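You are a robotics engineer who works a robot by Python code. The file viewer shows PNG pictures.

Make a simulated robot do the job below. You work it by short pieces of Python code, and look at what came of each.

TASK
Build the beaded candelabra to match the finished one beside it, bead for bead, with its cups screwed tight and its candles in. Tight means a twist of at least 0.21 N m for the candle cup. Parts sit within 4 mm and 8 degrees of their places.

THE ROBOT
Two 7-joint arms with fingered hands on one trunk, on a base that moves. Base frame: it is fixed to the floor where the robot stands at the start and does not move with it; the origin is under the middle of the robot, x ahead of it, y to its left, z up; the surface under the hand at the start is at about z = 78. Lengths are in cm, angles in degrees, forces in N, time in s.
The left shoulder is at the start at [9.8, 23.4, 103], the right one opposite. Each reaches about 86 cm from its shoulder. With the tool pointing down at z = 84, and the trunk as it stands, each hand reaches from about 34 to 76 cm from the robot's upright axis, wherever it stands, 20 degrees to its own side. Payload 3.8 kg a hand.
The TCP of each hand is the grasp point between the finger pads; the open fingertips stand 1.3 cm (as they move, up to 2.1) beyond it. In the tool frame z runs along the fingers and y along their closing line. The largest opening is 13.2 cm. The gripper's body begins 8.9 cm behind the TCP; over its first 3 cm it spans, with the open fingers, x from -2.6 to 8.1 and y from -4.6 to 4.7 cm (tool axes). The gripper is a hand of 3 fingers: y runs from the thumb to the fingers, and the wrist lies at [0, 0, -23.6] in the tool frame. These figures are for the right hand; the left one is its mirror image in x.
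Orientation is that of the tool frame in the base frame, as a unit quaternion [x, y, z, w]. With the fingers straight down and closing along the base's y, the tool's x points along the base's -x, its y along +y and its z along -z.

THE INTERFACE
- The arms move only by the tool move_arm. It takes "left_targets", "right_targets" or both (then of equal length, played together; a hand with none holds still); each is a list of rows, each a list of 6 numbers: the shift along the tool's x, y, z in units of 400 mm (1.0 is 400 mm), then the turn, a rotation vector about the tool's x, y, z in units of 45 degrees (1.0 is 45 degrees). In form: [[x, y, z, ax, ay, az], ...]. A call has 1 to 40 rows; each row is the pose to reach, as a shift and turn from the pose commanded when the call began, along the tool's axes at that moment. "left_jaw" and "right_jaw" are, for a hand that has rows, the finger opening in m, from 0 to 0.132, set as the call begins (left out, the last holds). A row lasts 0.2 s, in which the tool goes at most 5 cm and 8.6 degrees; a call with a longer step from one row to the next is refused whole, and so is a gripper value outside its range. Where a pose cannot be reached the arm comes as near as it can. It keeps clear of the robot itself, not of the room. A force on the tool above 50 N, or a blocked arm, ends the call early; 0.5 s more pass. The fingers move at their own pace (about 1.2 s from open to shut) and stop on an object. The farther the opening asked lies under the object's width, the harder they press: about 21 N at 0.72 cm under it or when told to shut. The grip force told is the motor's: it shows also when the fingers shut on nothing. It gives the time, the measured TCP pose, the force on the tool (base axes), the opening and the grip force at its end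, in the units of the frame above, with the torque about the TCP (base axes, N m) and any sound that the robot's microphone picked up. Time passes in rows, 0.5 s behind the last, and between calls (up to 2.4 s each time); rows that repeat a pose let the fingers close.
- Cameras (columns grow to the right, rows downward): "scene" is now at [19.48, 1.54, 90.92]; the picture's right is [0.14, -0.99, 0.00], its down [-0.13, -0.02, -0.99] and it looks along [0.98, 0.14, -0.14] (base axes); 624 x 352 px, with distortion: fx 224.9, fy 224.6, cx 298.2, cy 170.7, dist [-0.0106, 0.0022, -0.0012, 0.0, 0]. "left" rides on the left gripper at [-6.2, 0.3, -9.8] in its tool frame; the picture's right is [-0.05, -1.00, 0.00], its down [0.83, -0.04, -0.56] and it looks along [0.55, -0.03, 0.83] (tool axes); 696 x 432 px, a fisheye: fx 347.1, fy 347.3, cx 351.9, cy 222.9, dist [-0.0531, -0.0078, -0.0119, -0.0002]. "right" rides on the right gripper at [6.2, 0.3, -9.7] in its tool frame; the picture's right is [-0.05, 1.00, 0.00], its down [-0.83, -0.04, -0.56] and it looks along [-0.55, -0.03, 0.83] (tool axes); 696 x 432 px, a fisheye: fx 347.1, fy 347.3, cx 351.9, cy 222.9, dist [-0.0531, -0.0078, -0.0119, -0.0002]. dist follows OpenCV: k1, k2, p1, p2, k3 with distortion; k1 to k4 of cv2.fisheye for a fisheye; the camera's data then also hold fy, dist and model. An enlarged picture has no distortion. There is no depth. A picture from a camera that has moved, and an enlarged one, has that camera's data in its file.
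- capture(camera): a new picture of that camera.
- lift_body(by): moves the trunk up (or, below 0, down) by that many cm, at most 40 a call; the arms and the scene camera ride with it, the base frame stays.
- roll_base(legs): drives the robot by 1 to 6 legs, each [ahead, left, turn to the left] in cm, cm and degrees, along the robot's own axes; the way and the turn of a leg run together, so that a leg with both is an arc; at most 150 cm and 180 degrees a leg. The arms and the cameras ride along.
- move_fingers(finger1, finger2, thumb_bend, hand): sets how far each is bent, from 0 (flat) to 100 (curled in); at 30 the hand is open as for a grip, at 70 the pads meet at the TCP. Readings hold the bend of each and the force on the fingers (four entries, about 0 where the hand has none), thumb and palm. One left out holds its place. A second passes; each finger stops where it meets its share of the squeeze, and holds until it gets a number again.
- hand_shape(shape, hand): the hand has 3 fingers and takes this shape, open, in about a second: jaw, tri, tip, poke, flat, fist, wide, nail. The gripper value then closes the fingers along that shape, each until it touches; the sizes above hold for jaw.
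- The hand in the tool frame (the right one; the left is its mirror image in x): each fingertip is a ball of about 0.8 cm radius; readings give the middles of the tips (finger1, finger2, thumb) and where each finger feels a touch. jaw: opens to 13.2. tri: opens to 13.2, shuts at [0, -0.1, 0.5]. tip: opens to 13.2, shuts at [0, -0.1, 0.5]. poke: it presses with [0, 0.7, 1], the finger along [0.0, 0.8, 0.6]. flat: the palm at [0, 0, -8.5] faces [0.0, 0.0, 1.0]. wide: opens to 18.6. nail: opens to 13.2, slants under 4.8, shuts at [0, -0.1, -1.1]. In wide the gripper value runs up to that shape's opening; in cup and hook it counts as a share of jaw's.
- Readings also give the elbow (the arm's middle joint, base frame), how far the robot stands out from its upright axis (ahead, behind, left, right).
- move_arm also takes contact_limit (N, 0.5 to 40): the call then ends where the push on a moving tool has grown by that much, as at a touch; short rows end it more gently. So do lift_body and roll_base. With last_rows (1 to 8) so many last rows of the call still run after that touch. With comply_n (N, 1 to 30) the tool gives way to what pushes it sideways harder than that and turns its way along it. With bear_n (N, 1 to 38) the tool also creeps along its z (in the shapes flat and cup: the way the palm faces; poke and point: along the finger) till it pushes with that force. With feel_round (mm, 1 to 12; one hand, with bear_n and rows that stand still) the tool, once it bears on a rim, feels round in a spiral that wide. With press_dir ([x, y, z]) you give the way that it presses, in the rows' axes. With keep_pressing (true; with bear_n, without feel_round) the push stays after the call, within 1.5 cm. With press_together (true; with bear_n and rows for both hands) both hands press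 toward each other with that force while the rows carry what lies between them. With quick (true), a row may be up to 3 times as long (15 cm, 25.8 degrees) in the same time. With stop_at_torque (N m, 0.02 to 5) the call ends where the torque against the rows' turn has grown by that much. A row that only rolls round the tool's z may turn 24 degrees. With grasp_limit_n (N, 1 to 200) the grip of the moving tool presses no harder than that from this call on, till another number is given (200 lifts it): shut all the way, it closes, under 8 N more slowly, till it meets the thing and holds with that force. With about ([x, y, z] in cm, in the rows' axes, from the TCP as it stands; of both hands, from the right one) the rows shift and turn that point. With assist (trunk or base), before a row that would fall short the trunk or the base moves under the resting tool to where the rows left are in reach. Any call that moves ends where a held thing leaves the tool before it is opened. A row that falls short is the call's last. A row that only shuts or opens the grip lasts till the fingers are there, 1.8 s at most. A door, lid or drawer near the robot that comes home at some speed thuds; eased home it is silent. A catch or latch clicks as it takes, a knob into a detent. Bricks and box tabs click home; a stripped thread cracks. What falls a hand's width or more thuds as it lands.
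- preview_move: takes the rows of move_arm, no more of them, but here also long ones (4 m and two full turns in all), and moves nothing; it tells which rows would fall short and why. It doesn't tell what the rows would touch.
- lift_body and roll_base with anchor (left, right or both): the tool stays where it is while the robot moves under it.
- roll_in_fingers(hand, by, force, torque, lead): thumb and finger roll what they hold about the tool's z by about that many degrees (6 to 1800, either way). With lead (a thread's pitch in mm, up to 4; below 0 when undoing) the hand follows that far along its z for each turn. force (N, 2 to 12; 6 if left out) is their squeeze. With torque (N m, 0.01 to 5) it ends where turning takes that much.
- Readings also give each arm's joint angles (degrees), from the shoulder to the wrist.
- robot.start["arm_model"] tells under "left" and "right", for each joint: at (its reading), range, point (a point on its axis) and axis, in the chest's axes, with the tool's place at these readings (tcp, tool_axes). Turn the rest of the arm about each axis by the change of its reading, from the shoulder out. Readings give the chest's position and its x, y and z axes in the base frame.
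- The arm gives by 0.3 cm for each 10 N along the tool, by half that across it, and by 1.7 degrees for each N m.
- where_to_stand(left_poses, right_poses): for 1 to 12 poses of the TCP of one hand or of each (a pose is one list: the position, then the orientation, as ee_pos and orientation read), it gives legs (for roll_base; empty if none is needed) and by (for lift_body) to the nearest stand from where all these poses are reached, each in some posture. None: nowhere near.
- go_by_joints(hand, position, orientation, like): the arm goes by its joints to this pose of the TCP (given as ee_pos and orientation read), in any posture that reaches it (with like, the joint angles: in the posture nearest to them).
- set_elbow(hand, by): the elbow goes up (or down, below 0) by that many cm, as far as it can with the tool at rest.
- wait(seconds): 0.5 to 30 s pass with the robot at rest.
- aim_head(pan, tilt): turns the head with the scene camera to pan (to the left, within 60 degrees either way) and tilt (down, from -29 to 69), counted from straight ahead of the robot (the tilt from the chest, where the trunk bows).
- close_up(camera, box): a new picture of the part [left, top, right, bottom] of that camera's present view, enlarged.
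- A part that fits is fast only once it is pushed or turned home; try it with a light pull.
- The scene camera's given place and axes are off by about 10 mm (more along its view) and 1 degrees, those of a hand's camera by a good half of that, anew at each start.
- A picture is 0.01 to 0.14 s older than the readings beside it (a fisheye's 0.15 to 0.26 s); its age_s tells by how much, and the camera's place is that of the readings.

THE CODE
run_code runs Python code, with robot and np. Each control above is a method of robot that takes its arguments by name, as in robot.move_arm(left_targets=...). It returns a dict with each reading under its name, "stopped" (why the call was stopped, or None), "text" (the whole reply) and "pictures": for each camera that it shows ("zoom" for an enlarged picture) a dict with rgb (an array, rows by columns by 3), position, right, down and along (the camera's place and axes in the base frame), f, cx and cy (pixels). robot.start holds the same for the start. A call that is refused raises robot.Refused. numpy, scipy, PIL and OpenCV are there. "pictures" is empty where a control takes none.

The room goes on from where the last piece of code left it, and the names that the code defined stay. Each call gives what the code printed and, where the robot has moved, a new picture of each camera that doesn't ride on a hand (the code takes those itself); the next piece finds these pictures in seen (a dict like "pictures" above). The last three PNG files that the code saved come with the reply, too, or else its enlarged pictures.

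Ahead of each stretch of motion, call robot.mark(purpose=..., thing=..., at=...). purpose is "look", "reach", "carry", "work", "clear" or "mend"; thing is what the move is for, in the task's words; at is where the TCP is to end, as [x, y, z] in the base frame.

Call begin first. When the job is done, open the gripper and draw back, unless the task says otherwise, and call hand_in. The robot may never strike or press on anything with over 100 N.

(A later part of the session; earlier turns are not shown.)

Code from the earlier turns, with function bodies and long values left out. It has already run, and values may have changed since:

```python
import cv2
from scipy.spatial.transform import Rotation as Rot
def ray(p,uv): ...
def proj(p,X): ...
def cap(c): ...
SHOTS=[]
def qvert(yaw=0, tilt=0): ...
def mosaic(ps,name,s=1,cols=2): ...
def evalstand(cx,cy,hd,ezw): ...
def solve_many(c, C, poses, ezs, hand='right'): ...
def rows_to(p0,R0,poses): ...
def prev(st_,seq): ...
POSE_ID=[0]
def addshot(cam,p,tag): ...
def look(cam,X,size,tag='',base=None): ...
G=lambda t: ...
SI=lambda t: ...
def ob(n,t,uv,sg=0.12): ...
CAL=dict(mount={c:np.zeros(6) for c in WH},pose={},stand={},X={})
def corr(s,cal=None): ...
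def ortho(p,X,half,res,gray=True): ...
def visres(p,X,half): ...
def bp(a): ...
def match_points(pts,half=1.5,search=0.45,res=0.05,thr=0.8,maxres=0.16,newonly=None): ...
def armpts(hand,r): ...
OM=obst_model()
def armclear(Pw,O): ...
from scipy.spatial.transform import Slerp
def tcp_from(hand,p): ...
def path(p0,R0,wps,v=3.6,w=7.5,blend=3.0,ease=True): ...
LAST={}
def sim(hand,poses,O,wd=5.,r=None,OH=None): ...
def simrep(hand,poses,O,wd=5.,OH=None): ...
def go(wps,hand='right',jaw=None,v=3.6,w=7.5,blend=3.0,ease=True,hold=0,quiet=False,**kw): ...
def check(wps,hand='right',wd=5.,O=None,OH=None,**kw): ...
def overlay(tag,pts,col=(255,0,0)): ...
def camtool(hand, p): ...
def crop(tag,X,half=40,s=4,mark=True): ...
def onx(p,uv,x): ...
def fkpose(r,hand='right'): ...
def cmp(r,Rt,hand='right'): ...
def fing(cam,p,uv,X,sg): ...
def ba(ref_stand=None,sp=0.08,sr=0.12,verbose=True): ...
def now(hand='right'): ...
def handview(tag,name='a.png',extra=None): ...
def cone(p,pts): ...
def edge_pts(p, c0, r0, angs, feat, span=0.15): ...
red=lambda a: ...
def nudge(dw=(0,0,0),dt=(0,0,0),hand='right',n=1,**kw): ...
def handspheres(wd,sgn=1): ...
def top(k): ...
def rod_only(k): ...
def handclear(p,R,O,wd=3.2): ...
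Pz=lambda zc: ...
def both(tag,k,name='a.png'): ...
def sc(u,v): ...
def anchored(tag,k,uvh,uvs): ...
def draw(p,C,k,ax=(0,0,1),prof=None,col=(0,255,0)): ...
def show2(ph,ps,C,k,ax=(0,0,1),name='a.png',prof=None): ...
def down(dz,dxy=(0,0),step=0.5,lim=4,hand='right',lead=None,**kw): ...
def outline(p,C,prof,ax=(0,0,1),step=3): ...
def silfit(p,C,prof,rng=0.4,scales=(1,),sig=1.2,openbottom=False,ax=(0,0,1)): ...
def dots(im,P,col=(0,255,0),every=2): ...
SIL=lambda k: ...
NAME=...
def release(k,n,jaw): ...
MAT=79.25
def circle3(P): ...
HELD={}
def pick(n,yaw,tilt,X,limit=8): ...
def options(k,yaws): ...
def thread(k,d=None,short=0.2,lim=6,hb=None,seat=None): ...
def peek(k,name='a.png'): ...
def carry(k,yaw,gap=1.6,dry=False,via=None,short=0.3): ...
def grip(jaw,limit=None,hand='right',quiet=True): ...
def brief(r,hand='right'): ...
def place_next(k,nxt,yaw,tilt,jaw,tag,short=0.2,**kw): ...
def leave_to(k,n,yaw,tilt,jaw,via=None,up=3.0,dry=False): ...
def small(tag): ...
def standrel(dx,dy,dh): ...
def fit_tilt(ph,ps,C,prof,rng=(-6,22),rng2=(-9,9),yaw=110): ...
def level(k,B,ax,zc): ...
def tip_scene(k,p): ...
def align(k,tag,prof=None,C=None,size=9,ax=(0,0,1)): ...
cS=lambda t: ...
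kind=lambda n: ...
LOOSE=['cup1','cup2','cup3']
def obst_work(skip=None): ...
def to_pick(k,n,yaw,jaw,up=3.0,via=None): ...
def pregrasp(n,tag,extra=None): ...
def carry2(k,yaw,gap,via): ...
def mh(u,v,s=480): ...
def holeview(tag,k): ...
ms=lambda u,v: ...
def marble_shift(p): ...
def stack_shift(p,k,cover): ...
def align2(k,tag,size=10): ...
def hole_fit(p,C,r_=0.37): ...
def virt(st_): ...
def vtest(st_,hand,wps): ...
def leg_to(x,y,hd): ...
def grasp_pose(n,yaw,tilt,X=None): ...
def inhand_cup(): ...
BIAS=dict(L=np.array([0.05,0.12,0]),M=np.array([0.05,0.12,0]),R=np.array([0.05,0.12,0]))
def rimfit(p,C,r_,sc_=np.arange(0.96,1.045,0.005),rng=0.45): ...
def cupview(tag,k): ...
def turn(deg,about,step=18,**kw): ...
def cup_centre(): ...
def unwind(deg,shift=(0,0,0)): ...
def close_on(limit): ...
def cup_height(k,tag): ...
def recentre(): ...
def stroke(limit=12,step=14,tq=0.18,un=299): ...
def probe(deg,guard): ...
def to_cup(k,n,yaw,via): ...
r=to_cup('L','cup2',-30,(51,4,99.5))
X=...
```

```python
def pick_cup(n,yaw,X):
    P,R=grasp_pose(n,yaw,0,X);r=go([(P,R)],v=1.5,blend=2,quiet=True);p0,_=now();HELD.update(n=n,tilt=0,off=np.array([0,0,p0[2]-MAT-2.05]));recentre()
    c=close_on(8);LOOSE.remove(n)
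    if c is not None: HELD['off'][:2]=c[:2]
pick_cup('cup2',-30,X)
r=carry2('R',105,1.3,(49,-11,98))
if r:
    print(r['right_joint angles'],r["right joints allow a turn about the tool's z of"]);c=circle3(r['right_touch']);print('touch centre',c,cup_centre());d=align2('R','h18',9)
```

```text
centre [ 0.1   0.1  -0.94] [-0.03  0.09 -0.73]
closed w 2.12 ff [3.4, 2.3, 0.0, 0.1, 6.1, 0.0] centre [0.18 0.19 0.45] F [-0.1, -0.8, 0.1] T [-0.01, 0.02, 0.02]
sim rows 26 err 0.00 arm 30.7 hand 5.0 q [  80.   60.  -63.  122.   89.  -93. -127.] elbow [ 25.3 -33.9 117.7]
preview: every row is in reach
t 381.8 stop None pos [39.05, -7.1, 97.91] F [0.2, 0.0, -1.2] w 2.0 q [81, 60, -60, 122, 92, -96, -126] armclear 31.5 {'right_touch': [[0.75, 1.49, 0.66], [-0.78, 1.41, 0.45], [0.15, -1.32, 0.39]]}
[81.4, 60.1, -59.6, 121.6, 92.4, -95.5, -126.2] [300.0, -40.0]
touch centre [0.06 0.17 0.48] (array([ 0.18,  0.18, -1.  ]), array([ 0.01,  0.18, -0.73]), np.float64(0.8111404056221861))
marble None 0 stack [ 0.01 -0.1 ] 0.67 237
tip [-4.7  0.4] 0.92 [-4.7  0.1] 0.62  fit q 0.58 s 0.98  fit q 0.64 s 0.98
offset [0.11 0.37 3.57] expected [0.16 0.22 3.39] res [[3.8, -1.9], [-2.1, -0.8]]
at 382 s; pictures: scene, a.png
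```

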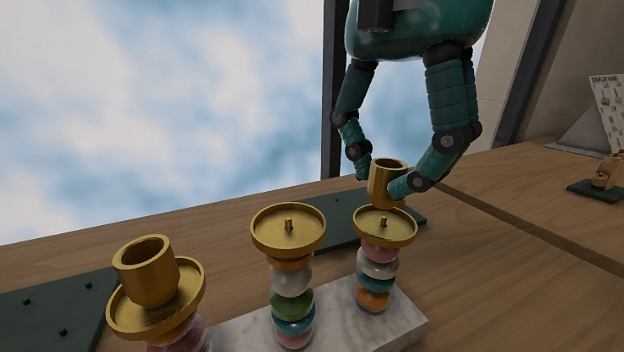

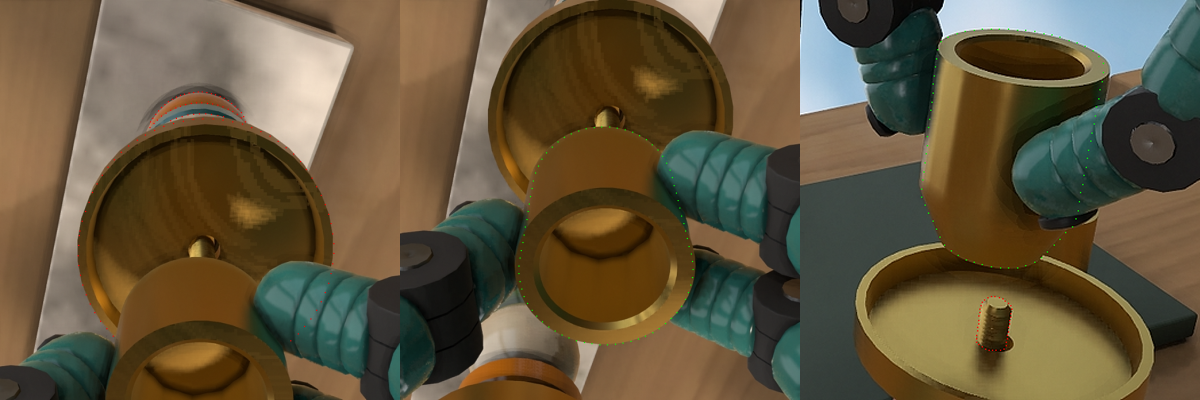

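```python
HELD['off']=np.array([0.08,0.17,1.15]);z_start=LAST['r']['right_ee_pos'][2]
r=down(2.3,(-0.12,-0.31),step=0.22,lim=2.5,lead=0.7)
im=cup_height('R','ch7');z=look('right',CAL['X']['tipR']+[0,0,2],8,'c6z')
mosaic([cv2.resize(z['rgb'],(350,350),interpolation=cv2.INTER_AREA),im[:,137:487]],'a.png')
```

```text
t 384.8 stop stopped in row 11 (right hand): the force on the tool changed by as much as was asked; the pos [38.89, -7.25, 95.86] F [-0.9, -0.4, -0.1] w 2.0 q [80, 60, -62, 122, 90, -93, -126] armclear 31.0 {'right_touch': [[0.88, 1.43, 0.61], [-0.87, 1.45, 0.51], [0.11, -1.28, 0.36]]}
   went [-0.2  -0.03 -2.07] ff [5.7, 3.9, 0.0, 0.0, 8.6, 0.0]
cup top z 96.61 pan rim z 92.81 diff 3.80 0.81 0.59
at 385 s; pictures: scene, a.png
```

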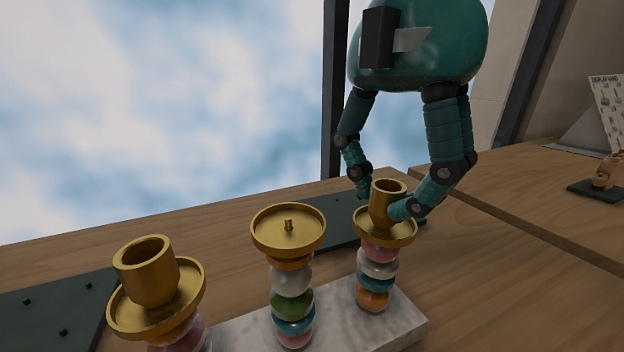

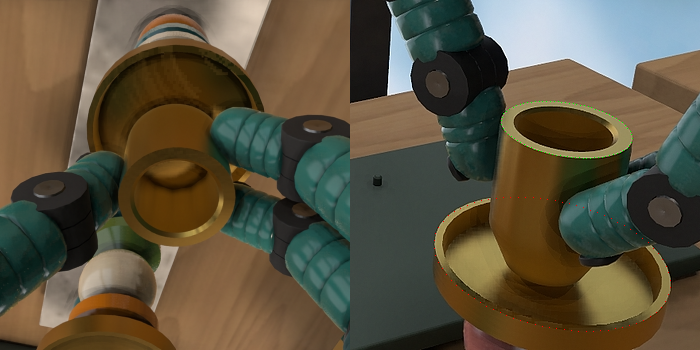

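```python
def cup_top(k):
    T=CAL['X']['tip'+k];z=look('scene',T+[0,0,1.5],10,'ct');SHOTS[-1]['skip']=True;p=corr(SHOTS[-1]);C=np.r_[T[:2],top(k)+4.6]
    uv,s,q_,P=silfit(p,C,[(1.48,0)],0.45,(0.99,1,1.01),sig=0.9);d_=ray(p,uv)[0];t=((T[:2]-p['position'][:2])@d_[:2])/(d_[:2]@d_[:2]);return round(float(p['position'][2]+t*d_[2]),2),round(float(q_),2)
def turn(deg,about,step=18,**kw):
    n=int(np.ceil(abs(deg)/step));rows=[[0,0,0,0,0,float(deg*(i+1)/n/45)] for i in range(n)];q0=LAST['r']['right_joint angles'][6]
    if about is not None: kw['about']=[float(x) for x in about]
    r=robot.move_arm(right_targets=rows,**kw);POSE_ID[0]+=1;LAST['r']=r;r['turned']=r['right_joint angles'][6]-q0
    print('turned %.0f'%r['turned'],str(r['stopped'])[:60],'z',r['right_ee_pos'][2],'F',r['right_force'],'T',r['right_torque'],'j7',r['right_joint angles'][6]);return r
def unwind(deg,shift=(0,0,0)):
    s=[float(x)/40 for x in shift];n=int(np.ceil(deg/23.5))
    rows=[[0]*6,s+[0,0,0]]+[s+[0,0,-float(deg*(i+1)/n/45)] for i in range(n)]
    r=robot.move_arm(right_targets=rows,right_jaw=0.034);POSE_ID[0]+=1;LAST['r']=r
    if r['stopped'] or r.get('right_touch'): print('unwind',r['stopped'],r.get('right_touch'))
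    return r
def recentre():
    a_,b_,q_=cup_centre();m=(a_+b_)/2
    if np.hypot(*m[:2])>0.16:
        print('recentre',m);r=robot.move_arm(right_targets=[[float(m[0]/40),float(m[1]/40),0,0,0,0]]);POSE_ID[0]+=1;LAST['r']=r
    return a_
def close_on(limit):
    r=robot.move_arm(right_targets=[[0]*6],right_jaw=0.0,grasp_limit_n=limit);POSE_ID[0]+=1;LAST['r']=r;t=r.get('right_touch')
    return circle3(t) if t and all(x is not None for x in t) else None
def stroke(k,c_prev,limit=10,step=18,tq=0.2,amount=None):
    j=LAST['r']['right_joint angles'][6];start=-160 if amount is None else max(-160,160-amount)
    unwind(j-start,(c_prev[0],c_prev[1],0.03));a_=recentre();HELD['off'][2]=0.5*HELD['off'][2]+0.5*(a_[2]+2.05);c=close_on(limit);c=np.zeros(3) if c is None else c
    r=turn(162-LAST['r']['right_joint angles'][6],(0.5*c[0],0.5*c[1],0),step=step,stop_at_torque=tq,bear_n=1.5);print('   centre',c,'top',cup_top(k));return r,c
robot.mark(purpose='work',thing='candle cup on the right rod',at=LAST['r']['right_ee_pos'])
print(cup_top('R'))
r=turn(160-LAST['r']['right_joint angles'][6],(0.05,0.15,0),bear_n=2.5,stop_at_torque=0.15);tot=r['turned'];h1=cup_top('R');print(h1)
c=np.array([0.05,0.15,0])
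if not r['stopped'] and h1[0]<96.58:
    for i in range(3):
        r,c=stroke('R',c*(1 if i==0 else 0.5));tot+=r['turned']
        if r['stopped']: break
print('total',tot)
```

```text
(96.61, 0.81)
turned 286 None z 95.78 F [-2.5, -0.2, 1.1] T [0.0, 0.02, 0.03] j7 160.0
(96.53, 0.69)
recentre [-0.2   0.01 -0.97]
turned 321 None z 95.44 F [0.2, -1.8, 3.1] T [-0.05, 0.0, 0.01] j7 161.1
   centre [ 0.18 -0.05  0.46] top (96.44, 0.72)
turned 321 None z 95.28 F [0.3, -0.7, 2.0] T [0.0, -0.01, 0.05] j7 161.4
   centre [ 0.05 -0.05  0.48] top (96.35, 0.73)
recentre [-0.17 -0.01 -1.16]
turned 321 None z 95.12 F [-1.4, -1.9, 0.6] T [-0.02, 0.01, 0.04] j7 161.5
   centre [0.25 0.04 0.48] top (96.27, 0.81)
total 1248.8000000000002
at 419 s; pictures: scene, 950_zoom.png, 952_zoom.png, 957_zoom.png
```

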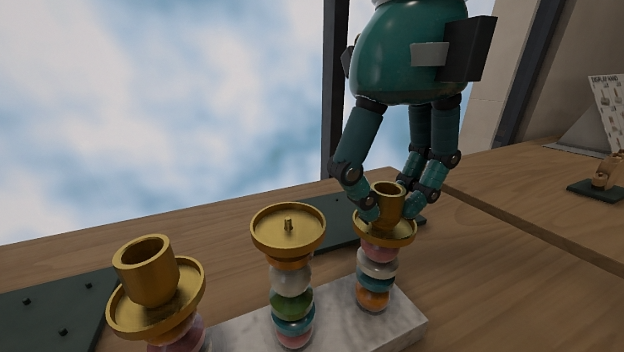

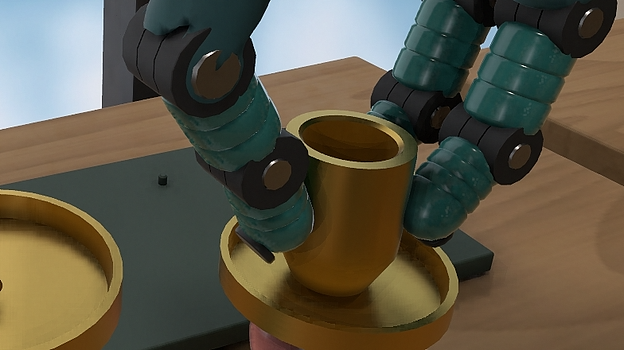

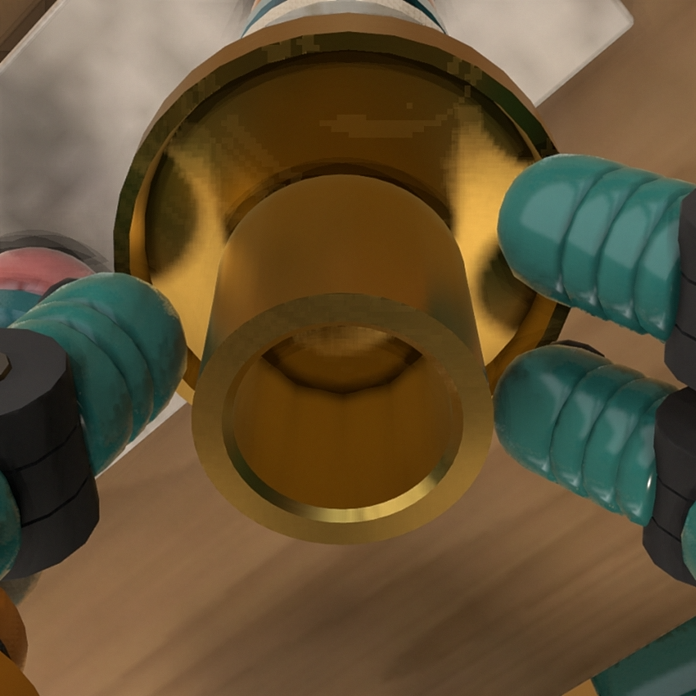

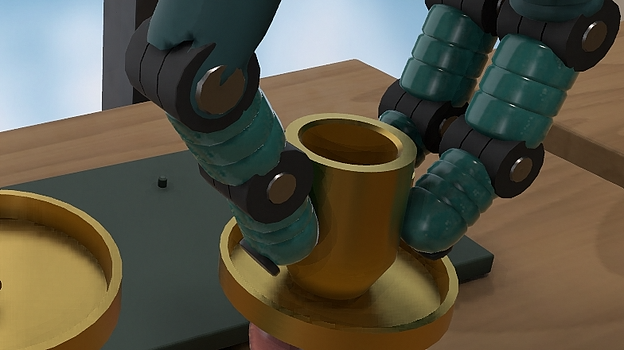

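```python
def recentre():
    a_,b_,q_=cup_centre();m=a_+[0.08,0,0]
    if np.hypot(*m[:2])>0.28:
        print('recentre',m);r=robot.move_arm(right_targets=[[float(m[0]/40),float(m[1]/40),0,0,0,0]]);POSE_ID[0]+=1;LAST['r']=r
    return a_
def stroke(k,c_prev,limit=10,step=18,tq=0.2,amount=None):
    j=LAST['r']['right_joint angles'][6];start=-160 if amount is None else max(-160,160-amount)
    unwind(j-start,(c_prev[0],c_prev[1],-0.06));a_=recentre();HELD['off'][2]=0.5*HELD['off'][2]+0.5*(a_[2]+2.05);c=close_on(limit);c=np.zeros(3) if c is None else c
    r=turn(162-LAST['r']['right_joint angles'][6],(0.8*c[0],0.8*c[1],0),step=step,stop_at_torque=tq,bear_n=1.5);print('   centre',c,'top',cup_top(k));return r,c
r,c=stroke('R',c*0.8,limit=14,step=13,tq=0.24);tot+=r['turned'];print(tot)
mosaic([cup_height('R','ch8')[:,137:487]],'a.png',cols=1)
```

```text
turned 310 stopped in row 25 (right hand): the torque grew by the amoun z 94.8 F [1.2, 0.0, 0.4] T [0.0, 0.01, 0.04] j7 150.9
   centre [0.01 0.06 0.44] top (96.21, 0.69)
1559.2000000000003
cup top z 96.17 pan rim z 92.75 diff 3.42 0.68 0.54
at 431 s; pictures: scene, a.png
```

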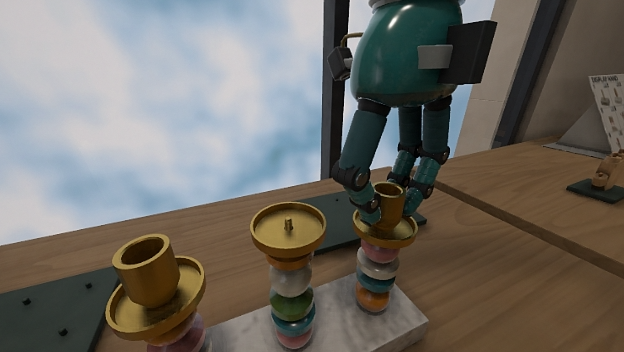

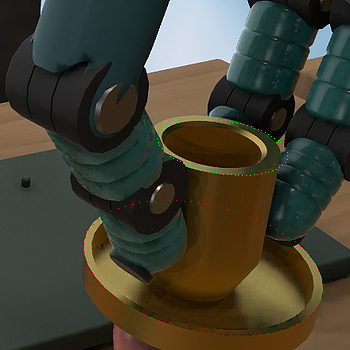

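```python
unwind(117,(c[0],c[1],-0.45));HELD['off'][2]=0.95;recentre();c=close_on(22);print(c,LAST['r']['right_torque'])
r=turn(120,(0.8*c[0],0.8*c[1],0),step=3.2,stop_at_torque=0.30);tot+=r['turned']
if r['stopped']:
    r=probe(max(1.5,min(8,(0.33-r['right_torque'][2])/0.035)),0.33-r['right_torque'][2]+0.08)
mosaic([cup_height('R','ch9')[:,137:487]],'a.png',cols=1)
```

```text
[ 0.01 -0.02  0.46] [0.01, 0.01, 0.04]
turned 57 stopped in row 19 (right hand): the torque grew by the amoun z 95.26 F [1.1, 2.7, -0.4] T [0.0, 0.0, 0.17] j7 91.1
probe None turned 4.3 torque [-0.01, -0.01, 0.33] F [1.2, 2.8, -0.3] [[0.75, 1.04, 0.43], [-0.89, 1.35, 0.51], [-0.04, -1.44, 0.24]] []
cup top z 96.20 pan rim z 92.73 diff 3.47 0.43 0.64
at 442 s; pictures: scene, a.png
```

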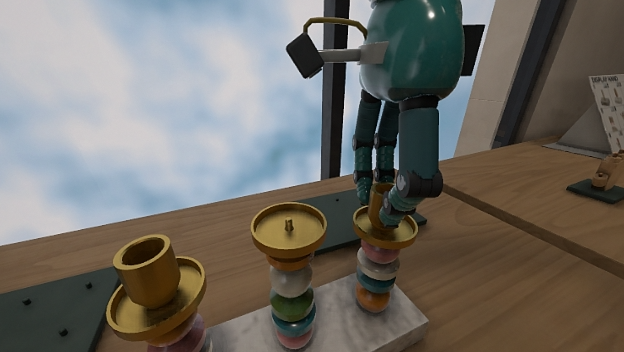

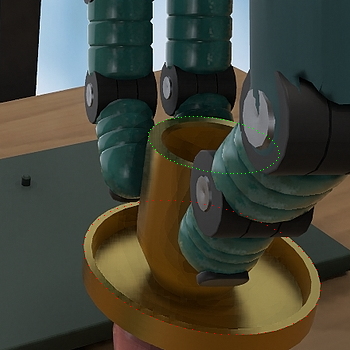

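```python
release('R','cup2',3.4)
r=to_cup('R','cup3',-30,(47,-17,98.5))
if r:
    im=cup_height('R','ch10');X=pregrasp('cup3','p19',[cv2.resize(im[:,137:487],(464,464),interpolation=cv2.INTER_CUBIC)])
```

```text
sim rows 19 err 0.00 arm 30.9 hand 1.4 q [ 67.  58. -58.  77.  80. -86. -39.] elbow [ 23.5 -34.4 112.1]
preview: every row is in reach
t 447.5 stop None pos [52.24, -26.48, 85.6] F [1.1, -1.0, 0.4] w 3.23 q [68, 58, -59, 77, 81, -85, -39] armclear 42.3 
cup top z 96.19 pan rim z 92.73 diff 3.45 0.8 0.61
cup3 seen [ 52.19 -26.66  81.14] diff [-0.01 -0.16 -0.16] scale 0.99 q 0.72
at 448 s; pictures: scene, a.png
```

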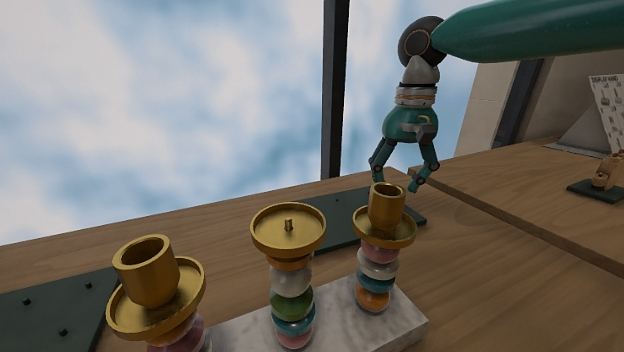

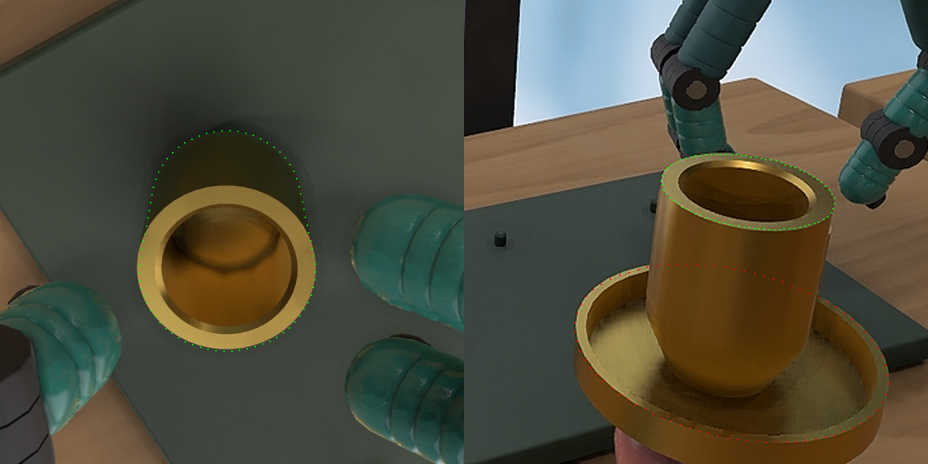

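```python
pick_cup('cup3',-30,X);BIAS['M']=np.array([0.0,0.05,0])
r=carry2('M',138,1.3,(49.5,-10,101))
if r:
    print(r['right_joint angles']);c=circle3(r['right_touch']);print('touch centre',c,cup_centre());HELD['off'][:2]=c[:2];d=align2('M','h19',9)
```

```text
recentre [ 0.31  0.06 -0.9 ]
sim rows 30 err 0.00 arm 23.1 hand 4.6 q [  85.   43.  -60.  117.   89. -100. -148.] elbow [ 31.5 -26.4 116.4]
preview: every row is in reach
t 456.8 stop None pos [39.69, 2.01, 100.55] F [-0.3, 0.7, -0.6] w 2.15 q [90, 45, -61, 116, 94, -99, -148] armclear 24.1 {'right_touch': [[0.84, 1.26, 0.45], [-0.86, 1.27, 0.49], [0.14, -1.36, 0.34]]}
[89.8, 44.8, -61.2, 116.2, 93.8, -98.8, -148.1]
touch centre [-0.02  0.09  0.41] (array([-0.17,  0.1 , -0.82]), array([-0.21,  0.1 , -0.77]), np.float64(0.7516595624915674))
marble [-0.18  0.09] 4 stack [-0.11  0.16] 0.53 268
tip [-4.3 -0.1] 0.95 [-1.3  7.7] 0.63  fit q 0.56 s 0.99  fit q 0.67 s 0.98
offset [-0.02  0.04  3.36] expected [0.1  0.05 3.44] res [[1.6, -0.6], [-0.8, -0.1]]
at 457 s; pictures: scene, a.png
```

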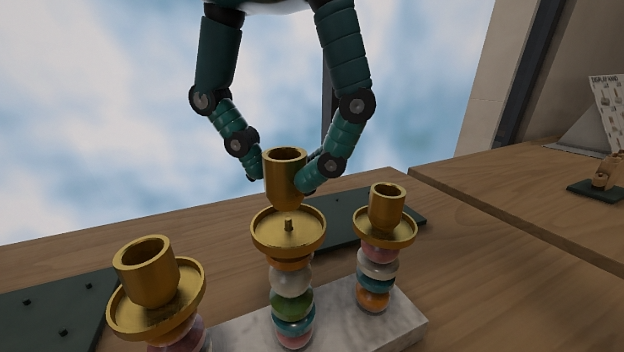

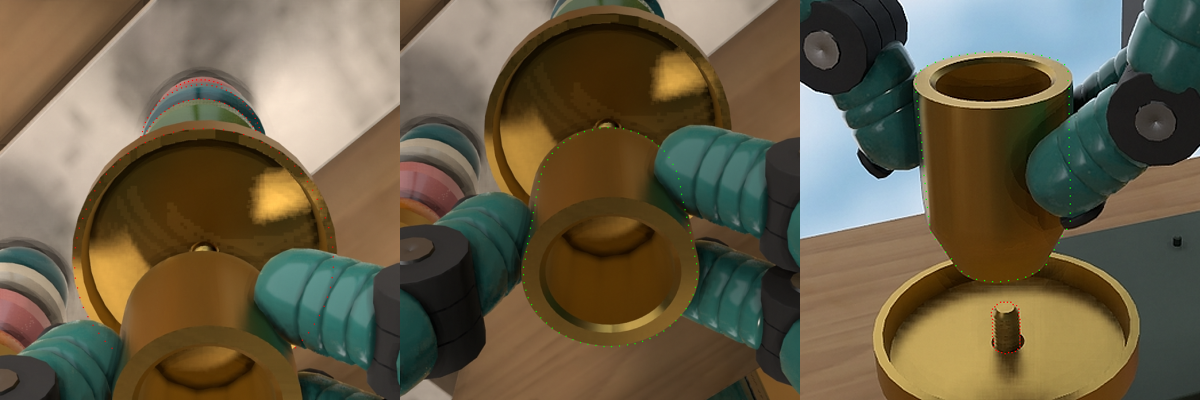

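```python
r=down(2.1,(0.02,-0.04),step=0.22,lim=2.5,lead=0.7);h0=cup_top('M');print(h0)
if h0[0]<99.5:
    robot.mark(purpose='work',thing='candle cup on the middle rod',at=LAST['r']['right_ee_pos'])
    r=turn(162-LAST['r']['right_joint angles'][6],(-0.02,0.09,0),bear_n=2.5,stop_at_torque=0.15);tot=r['turned'];print(cup_top('M'))
mosaic([cup_height('M','ch11')[:,137:487]],'a.png',cols=1)
```

```text
t 459.3 stop stopped in row 10 (right hand): the force on the tool changed by as much as was asked; the pos [39.67, 1.95, 98.6] F [-1.7, -2.0, -0.7] w 2.0 q [88, 44, -63, 116, 91, -98, -148] armclear 23.1 {'right_touch': [[0.75, 1.26, 0.48], [-0.93, 1.23, 0.43], [0.16, -1.42, 0.46]]}
   went [ 0.01 -0.   -1.97] ff [3.9, 5.8, 0.0, 0.0, 6.3, 0.0]
(99.26, 0.89)
turned 310 None z 98.49 F [-1.1, -2.6, 0.6] T [0.01, 0.05, 0.05] j7 162.3
(99.16, 0.9)
cup top z 99.17 pan rim z 95.53 diff 3.64 0.9 0.54
at 463 s; pictures: scene, a.png
```

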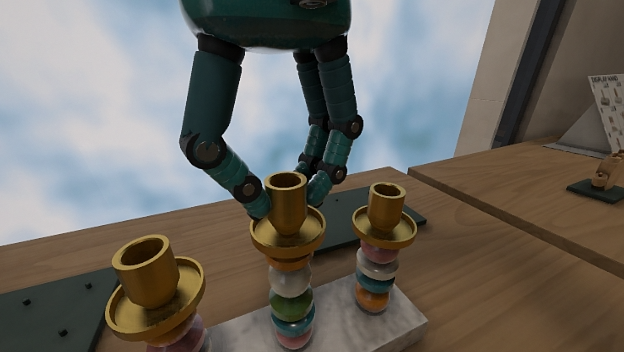

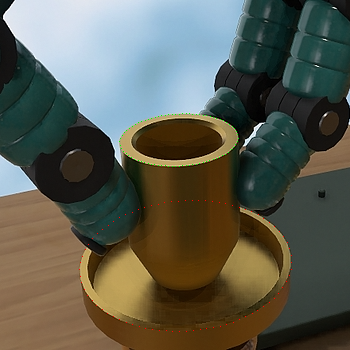

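```python
def stroke(k,c_prev,limit=10,step=20,tq=0.2,up=0.06):
    j=LAST['r']['right_joint angles'][6]
    unwind(j+166,(c_prev[0],c_prev[1],-up));a_=recentre();HELD['off'][2]=0.5*HELD['off'][2]+0.5*(a_[2]+2.05);c=close_on(limit);c=np.zeros(3) if c is None else c
    r=turn(167-LAST['r']['right_joint angles'][6],(0.8*c[0],0.8*c[1],0),step=step,stop_at_torque=tq,bear_n=1.0);print('   centre',c,'top',cup_top(k));return r,c
c=circle3(LAST['r']['right_touch'])
for i in range(3):
    r,c=stroke('M',c*0.8);tot+=r['turned']
    if r['stopped']: break
print('total',tot)
mosaic([cup_height('M','ch12')[:,137:487]],'a.png',cols=1)
```

```text
turned 334 None z 98.34 F [0.6, -0.7, 1.8] T [-0.03, -0.01, 0.0] j7 167.4
   centre [-0.1   0.07  0.42] top (99.07, 0.9)
turned 333 None z 98.17 F [0.7, -0.1, 1.2] T [-0.03, 0.03, 0.01] j7 167.0
   centre [0.04 0.07 0.42] top (98.97, 0.89)
turned 333 None z 97.92 F [0.3, 3.0, 0.0] T [0.03, 0.02, 0.04] j7 167.0
   centre [0.08 0.09 0.52] top (98.89, 0.89)
total 1310.3
cup top z 98.89 pan rim z 95.51 diff 3.38 0.89 0.49
at 493 s; pictures: scene, a.png
```

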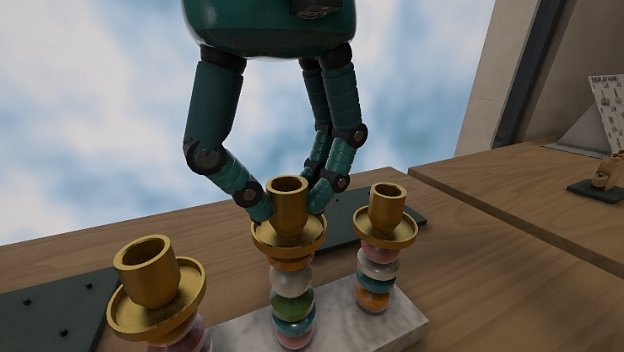

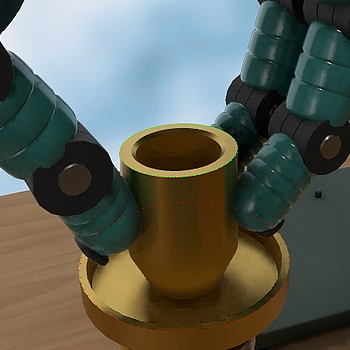

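```python
unwind(333,(0.8*c[0],0.8*c[1],-0.25));recentre();c=close_on(22);print(c,LAST['r']['right_torque']);c=np.zeros(3) if c is None else c
r=turn(205,(0.8*c[0],0.8*c[1],0),step=15,stop_at_torque=0.2);tot+=r['turned']
base_t=max(r['right_torque'][2],0)
r=turn(min(127,168-r['right_joint angles'][6]),(0.8*c[0],0.8*c[1],0),step=3.2,stop_at_torque=0.30-base_t);tot+=r['turned'];print(tot)
if r['stopped'] and r['right_joint angles'][6]<164:
    r=probe(max(1.5,min(8,(0.33-r['right_torque'][2])/0.035)),0.33-r['right_torque'][2]+0.08)
mosaic([cup_height('M','ch13')[:,137:487]],'a.png',cols=1)
```

```text
[0.01 0.01 0.46] [0.01, 0.01, 0.02]
turned 204 stopped in row 14 (right hand): the torque grew by the amoun z 98.21 F [-1.5, -1.1, 0.3] T [0.0, -0.02, 0.16] j7 38.2
turned 85 stopped in row 28 (right hand): the torque grew by the amoun z 98.2 F [0.7, 0.7, -0.5] T [0.0, -0.03, 0.24] j7 123.4
1599.8999999999999
probe None turned 2.5 torque [-0.01, 0.0, 0.33] F [0.4, 0.2, -0.2] [[0.96, 1.22, 0.53], [-0.91, 1.16, 0.48], [0.06, -1.35, 0.44]] []
cup top z 98.82 pan rim z 95.46 diff 3.36 0.56 0.59
at 512 s; pictures: scene, a.png
```

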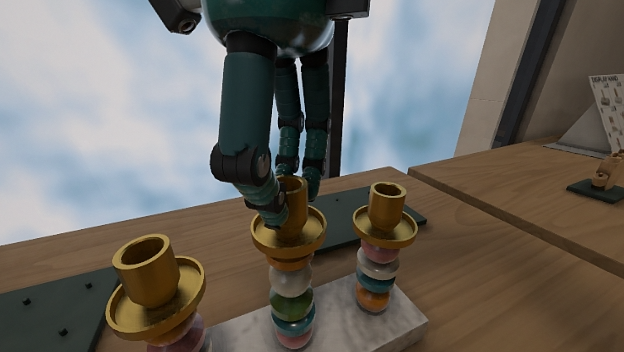

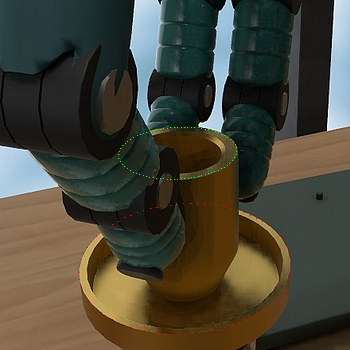

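```python
r=robot.wait(seconds=0.5);LAST['r']=r;print(r['t'],r['right_torque'],r['right_joint angles'][6],r['right_finger forces'])
```

```text
512.6 [0.04, 0.01, 0.29] 125.9 [13.0, 10.5, 0.0, 0.0, 21.0, 0.0]
at 513 s; pictures: scene
```

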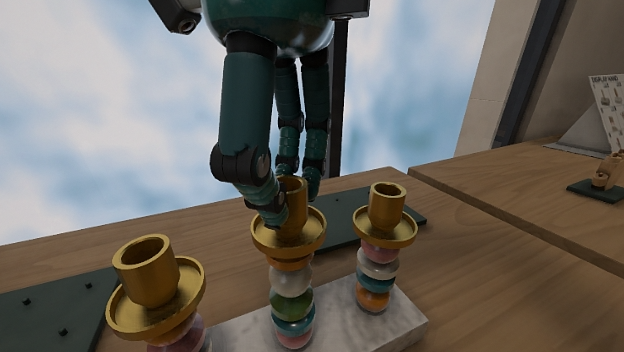

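```python
import inspect
p0,R0=now('right');print(p0)
wpsR=[(p0+[0,0,5.0],R0,1.5),(np.array([42,-24,105.]),qvert(-70,0))]
o=check(wpsR,'right',wd=4.,O=OM,OH=obst_work('M'))
for x in o: print(np.round(x[0],2),np.round(x[1],1),np.round(x[2],1),np.round(x[3]).astype(int))
pl=cap('left')
from PIL import Image
Image.fromarray(pl['rgb']).save('a.png')
print({k:v for k,v in CAL['X'].items() if 'can' in k.lower() or 'wick' in k.lower()})
print(CAL['mount'],CAL['stand'])
```

```text
[39.51  1.99 98.22]
sim rows 15 err 0.00 arm 23.3 hand 5.0 q [  75.   77.  -45.  106.   97. -104.   17.] elbow [ 17.2 -38.9 121.1]
preview: every row is in reach
0.0 23.3 5.0 [ 86  44 -61 117  90 -99 126]
0.0 23.8 5.4 [  87   44  -60  117   92 -100  126]
0.0 24.5 6.1 [  89   44  -59  117   93 -101  126]
0.0 25.4 6.9 [  90   45  -58  116   95 -102  125]
0.0 26.9 6.8 [  90   47  -56  116   96 -102  121]
0.0 29.1 6.1 [  88   51  -55  117   97 -103  111]
0.0 31.7 5.9 [  87   55  -53  117   97 -103  100]
0.0 34.2 5.5 [  85   59  -52  117   98 -104   89]
0.0 36.8 5.8 [  83   63  -50  116   98 -104   77]
0.0 39.4 7.2 [  81   66  -49  115   98 -104   65]
0.0 42.0 9.2 [  79   70  -48  113   98 -104   53]
0.0 42.3 11.4 [  77   72  -47  111   98 -104   41]
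0.0 42.3 13.3 [  76   75  -46  109   98 -104   29]
0.0 42.4 14.7 [  75   77  -45  107   97 -104   20]
0.0 42.4 15.2 [  75   77  -45  106   97 -104   17]
{}
{'left': array([ 0.39, -0.47,  0.09, -0.11,  0.49, -0.25]), 'right': array([-0.01,  0.57, -1.  ,  0.07, -0.25,  0.16]), 'scene': array([-0.07, -0.37,  1.23,  0.29, -0.54,  1.34])} {0: array([-0.21, -0.13,  0.02]), 1: array([-0.08, -0.04, -0.03]), 2: array([0., 0., 0.])}
at 513 s; pictures: scene, a.png
```

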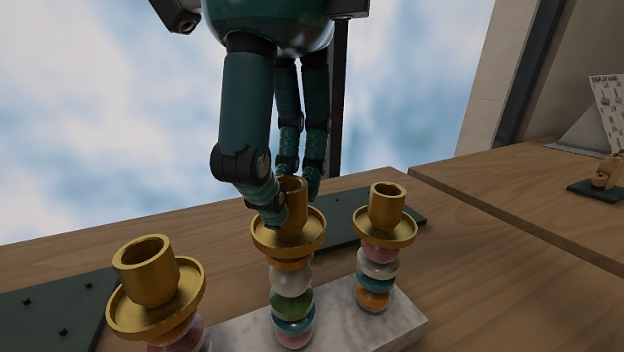

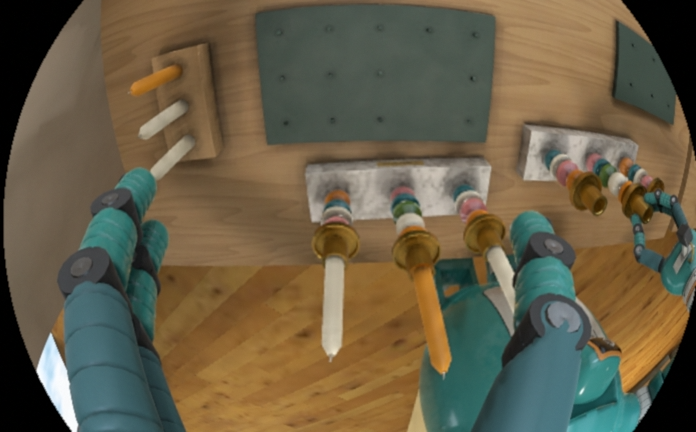

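```python
r=release('M','cup3',3.4);brief(r)
robot.mark(purpose='clear',thing='candle cup',at=[42,-24,105])
p0,R0=now('right')
r=go([(p0+[0,0,5.0],R0,1.5),(np.array([42,-24,105.]),qvert(-70,0))],'right')
print([ (k,cup_top(k)) for k in 'LMR'])
CAN={'can1':np.array([49.2,67.0,93.6]),'can2':np.array([54.8,66.6,93.6]),'canO':np.array([60.2,66.0,93.6])}
NAME.update(can1='cream candle',can2='cream candle',canO='orange candle')
z=look('left',np.array([54.8,66.6,87.5]),26,'cans0');p=corr(SHOTS[-1])
im=p['rgb'].copy()
for k,C in CAN.items():
    for zz in (81,93.6):
        P=np.array([[C[0]+1.05*np.cos(t),C[1]+1.05*np.sin(t),zz] for t in np.arange(0,6.28,0.4)])
        for u in proj(p,P): cv2.circle(im,(int(round(u[0])),int(round(u[1]))),1,(255,0,0),-1)
Image.fromarray(im).save('a.png');print(im.shape)
```

```text
t 513.7 stop None pos [39.53, 2.01, 98.19] F [-0.5, 0.1, 0.7] w 3.4 q [86, 44, -61, 117, 90, -99, 126] armclear 23.1 {'right_mean force': [-0.01, 0.05, 0.28]}
t 517.2 stop None pos [42.03, -24.0, 105.04] F [-0.7, 0.8, 1.3] w 3.4 q [78, 79, -50, 106, 99, -102, 17] armclear 42.3 
[('L', (96.28, 0.81)), ('M', (98.82, 0.88)), ('R', (96.2, 0.79))]
(696, 696, 3)
at 517 s; pictures: scene, a.png
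```

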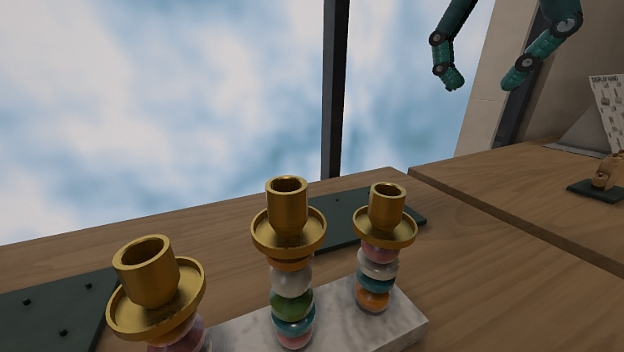

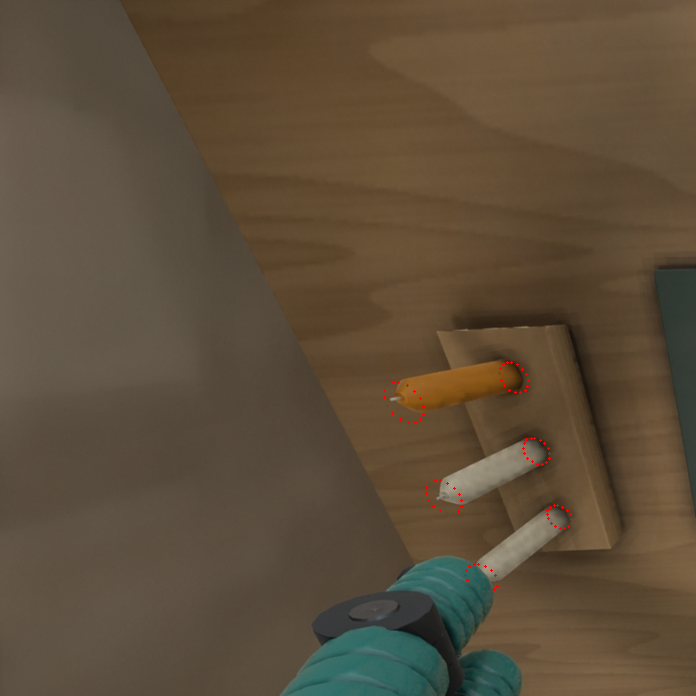

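```python
def obst_can(skip=None):
    return np.array([(C[0],C[1],z,1.05) for k,C in CAN.items() if k!=skip and k not in USED for z in np.arange(81,93.7,1)])
USED=set()
wpsL=[(np.array([49.8,64.5,103.]),qvert(0,0)),(np.array([49.25,67.0,97.5]),qvert(0,0))]
o=check(wpsL+[(np.array([49.25,67.0,88.]),qvert(0,0))],'left',wd=5.,O=OM,OH=obst_can('can1'))
for x in o: print(np.round(x[0],2),np.round(x[1],1),np.round(x[2],1),np.round(x[3]).astype(int),x[4].round(0))
print([ (j['range']) for j in robot.start['arm_model']['left']['joints']] if 'joints' in robot.start['arm_model']['left'] else robot.start['arm_model']['left'])
Image.fromarray(np.zeros((8,8,3),np.uint8)).save('a.png')
```

```text
sim rows 14 err 0.00 arm 12.3 hand 2.7 q [ 53. 104. -72.  90. -73.  62. -83.] elbow [ 22.4  67.4 124.8]
preview: every row is in reach
0.0 12.3 28.6 [ 93  82 -52  89 -76 114 -56] [ 34.  60. 127.]
0.0 12.9 26.2 [ 90  85 -52  91 -76 112 -58] [ 32.  61. 127.]
0.0 13.9 23.0 [ 85  90 -52  93 -76 109 -60] [ 30.  63. 127.]
0.0 15.0 19.9 [ 81  95 -52  95 -75 105 -63] [ 28.  64. 127.]
0.0 16.0 16.7 [ 77 100 -53  95 -75 101 -66] [ 26.  66. 127.]
0.0 16.8 13.8 [ 73 104 -55  95 -74  96 -70] [ 24.  66. 127.]
0.0 17.5 11.2 [ 69 107 -57  95 -73  92 -74] [ 22.  67. 128.]
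0.0 17.8 9.0 [ 66 109 -59  93 -72  87 -77] [ 21.  67. 128.]
0.0 17.8 7.1 [ 63 111 -62  92 -71  82 -81] [ 20.  67. 128.]
0.0 17.9 5.2 [ 60 110 -65  92 -71  77 -83] [ 20.  67. 128.]
0.0 17.8 3.9 [ 57 109 -68  91 -71  71 -84] [ 21.  67. 127.]
0.0 17.4 3.8 [ 55 107 -70  91 -72  66 -83] [ 21.  67. 126.]
0.0 16.6 3.6 [ 54 105 -71  90 -73  63 -83] [ 22.  67. 125.]
0.0 16.4 2.7 [ 53 104 -72  90 -73  62 -83] [ 22.  67. 125.]
{'at': [118.28, 97.03, -53.51, 102.25, -68.19, 115.16, -49.59], 'range': [[-66.0, 170.0], [-23.0, 147.0], [-147.0, 147.0], [2.0, 144.0], [-164.0, 164.0], [-115.0, 115.0], [-172.0, 172.0]], 'point': [[2.0, 17.39, 0.0], [3.8, 23.4, 2.87], [5.3, 32.26, 6.46], [10.03, 51.74, 17.24], [14.29, 48.55, 25.67], [21.83, 36.69, 40.23], [24.66, 36.69, 35.51]], 'axis': [[0.0, -0.9553, -0.2955], [-0.4738, -0.2603, 0.8413], [-0.1553, -0.9157, -0.3707], [0.8964, 0.0271, -0.4424], [-0.3727, 0.5862, -0.7193], [0.5557, 0.7618, 0.3329], [-0.5141, 0.0003, 0.8577]], 'slides': [False, False, False, False, False, False, False], 'tcp': [33.98, 36.68, 19.96], 'tool_axes': [[-0.8577, -0.0006, -0.5141], [-0.0004, 1.0, -0.0006], [0.5141, -0.0003, -0.8577]]}
at 517 s; pictures: scene, a.png
```

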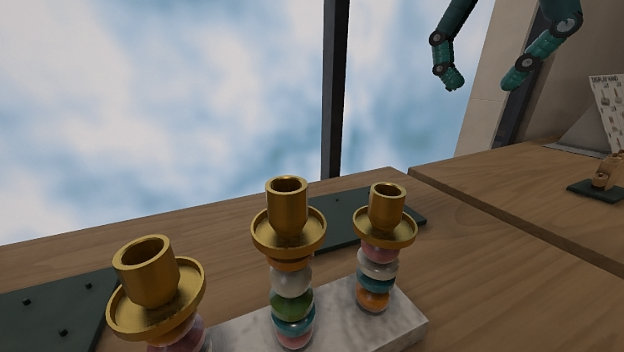

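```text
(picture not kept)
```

```python
robot.mark(purpose='reach',thing='cream candle',at=[49.25,67.0,88])
r=go([(np.array([49.8,64.5,103.]),qvert(0,0)),(np.array([49.25,67.0,97.0]),qvert(0,0))],'left',jaw=5.0)
print(r['left_fingertips'],r['left_orientation'])
pl=cap('left')
z=look('left',np.array([52,66.8,88.]),24,'cans1');p=corr(SHOTS[-1])
im=p['rgb'].copy()
for k,C in CAN.items():
    for zz in (81,93.6):
        P=np.array([[C[0]+1.05*np.cos(t),C[1]+1.05*np.sin(t),zz] for t in np.arange(0,6.28,0.4)])
        for u in proj(p,P): cv2.circle(im,(int(round(u[0])),int(round(u[1]))),1,(255,0,0),-1)
Image.fromarray(im).save('a.png');Image.fromarray(pl['rgb']).save('b.png');print(im.shape)
```

```text
t 520.1 stop None pos [49.14, 67.04, 97.03] F [-0.6, -0.1, 0.1] w 4.99 q [64, 111, -72, 91, -70, 74, -85] armclear 17.7 
[[-1.16, 3.29, 0.51], [1.25, 3.26, 0.49], [-0.06, -3.43, 0.32]] [0.002, 1.0, 0.0, -0.002]
(696, 696, 3)
at 520 s; pictures: scene, a.png, b.png
```

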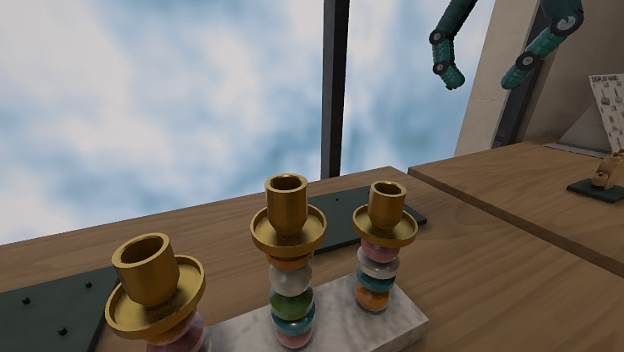

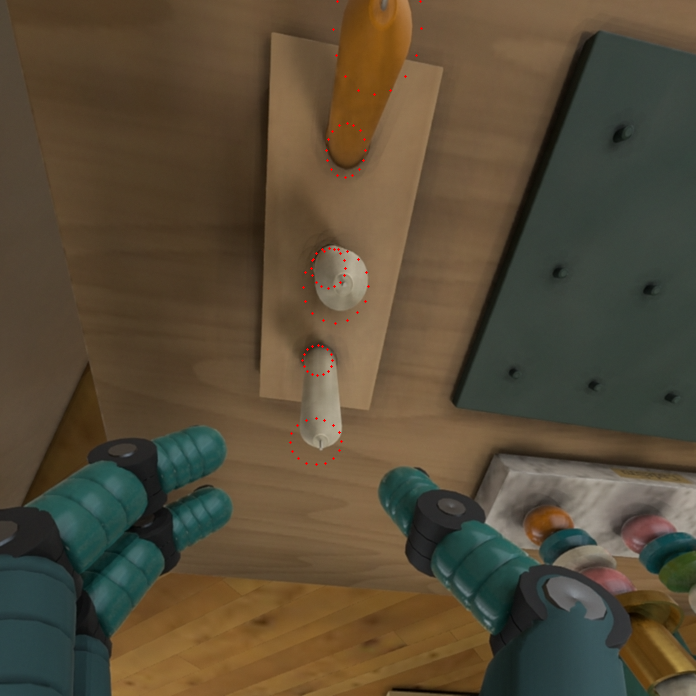

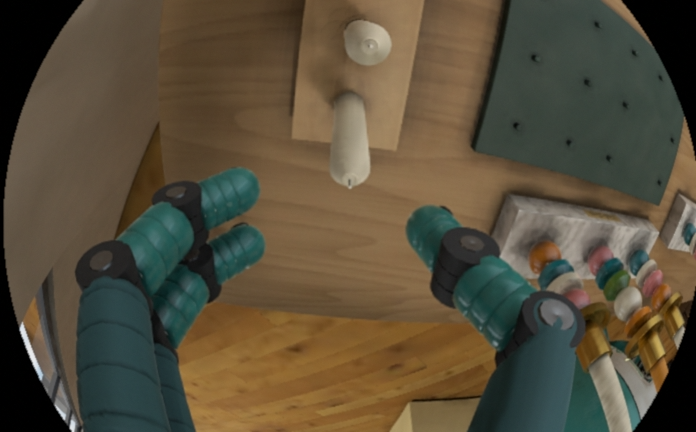

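```python
ims=[]
for k,C in CAN.items():
    z=look('left',C+[0,0,-0.3],5,'ct_'+k);p=corr(SHOTS[-1]);im=p['rgb'].copy()
    u=proj(p,C)[0];cv2.drawMarker(im,(int(u[0]),int(u[1])),(255,0,0),cv2.MARKER_CROSS,14,1);print(k,im.shape,u.round(1));ims.append(im)
z=look('left',np.r_[CAN['can1'][:2],81],6,'cf_can1');p=corr(SHOTS[-1]);im=p['rgb'].copy()
for u in proj(p,np.array([[49.2+1.05*np.cos(t),67+1.05*np.sin(t),81] for t in np.arange(0,6.28,0.3)])): cv2.circle(im,(int(round(u[0])),int(round(u[1]))),2,(255,0,0),-1)
ims.append(im)
mosaic(ims,'a.png',2)
# fingertips overlay
pp,RR=now('left');z=look('left',pp,12,'tipsL');SHOTS[-1]['skip']=True;p=corr(SHOTS[-1]);im=p['rgb'].copy()
for t in LAST['r']['left_fingertips']:
    X=pp+RR.apply(t);u=proj(p,X)[0];rad=0.8*p['f']/((X-p['position'])@p['along']);cv2.circle(im,(int(round(u[0])),int(round(u[1]))),int(rad),(255,0,0),1)
Image.fromarray(im).save('b.png')
Image.fromarray(cv2.resize(cS('cans0')['rgb'][330:630,360:660],None,fx=3,fy=3,interpolation=cv2.INTER_CUBIC)).save('c.png')
```

```text
can1 (696, 696, 3) [282.3 441.2]
can2 (696, 696, 3) [274.9 383.3]
canO (696, 696, 3) [ 458.3 -738.6]
at 520 s; pictures: b.png, c.png
```

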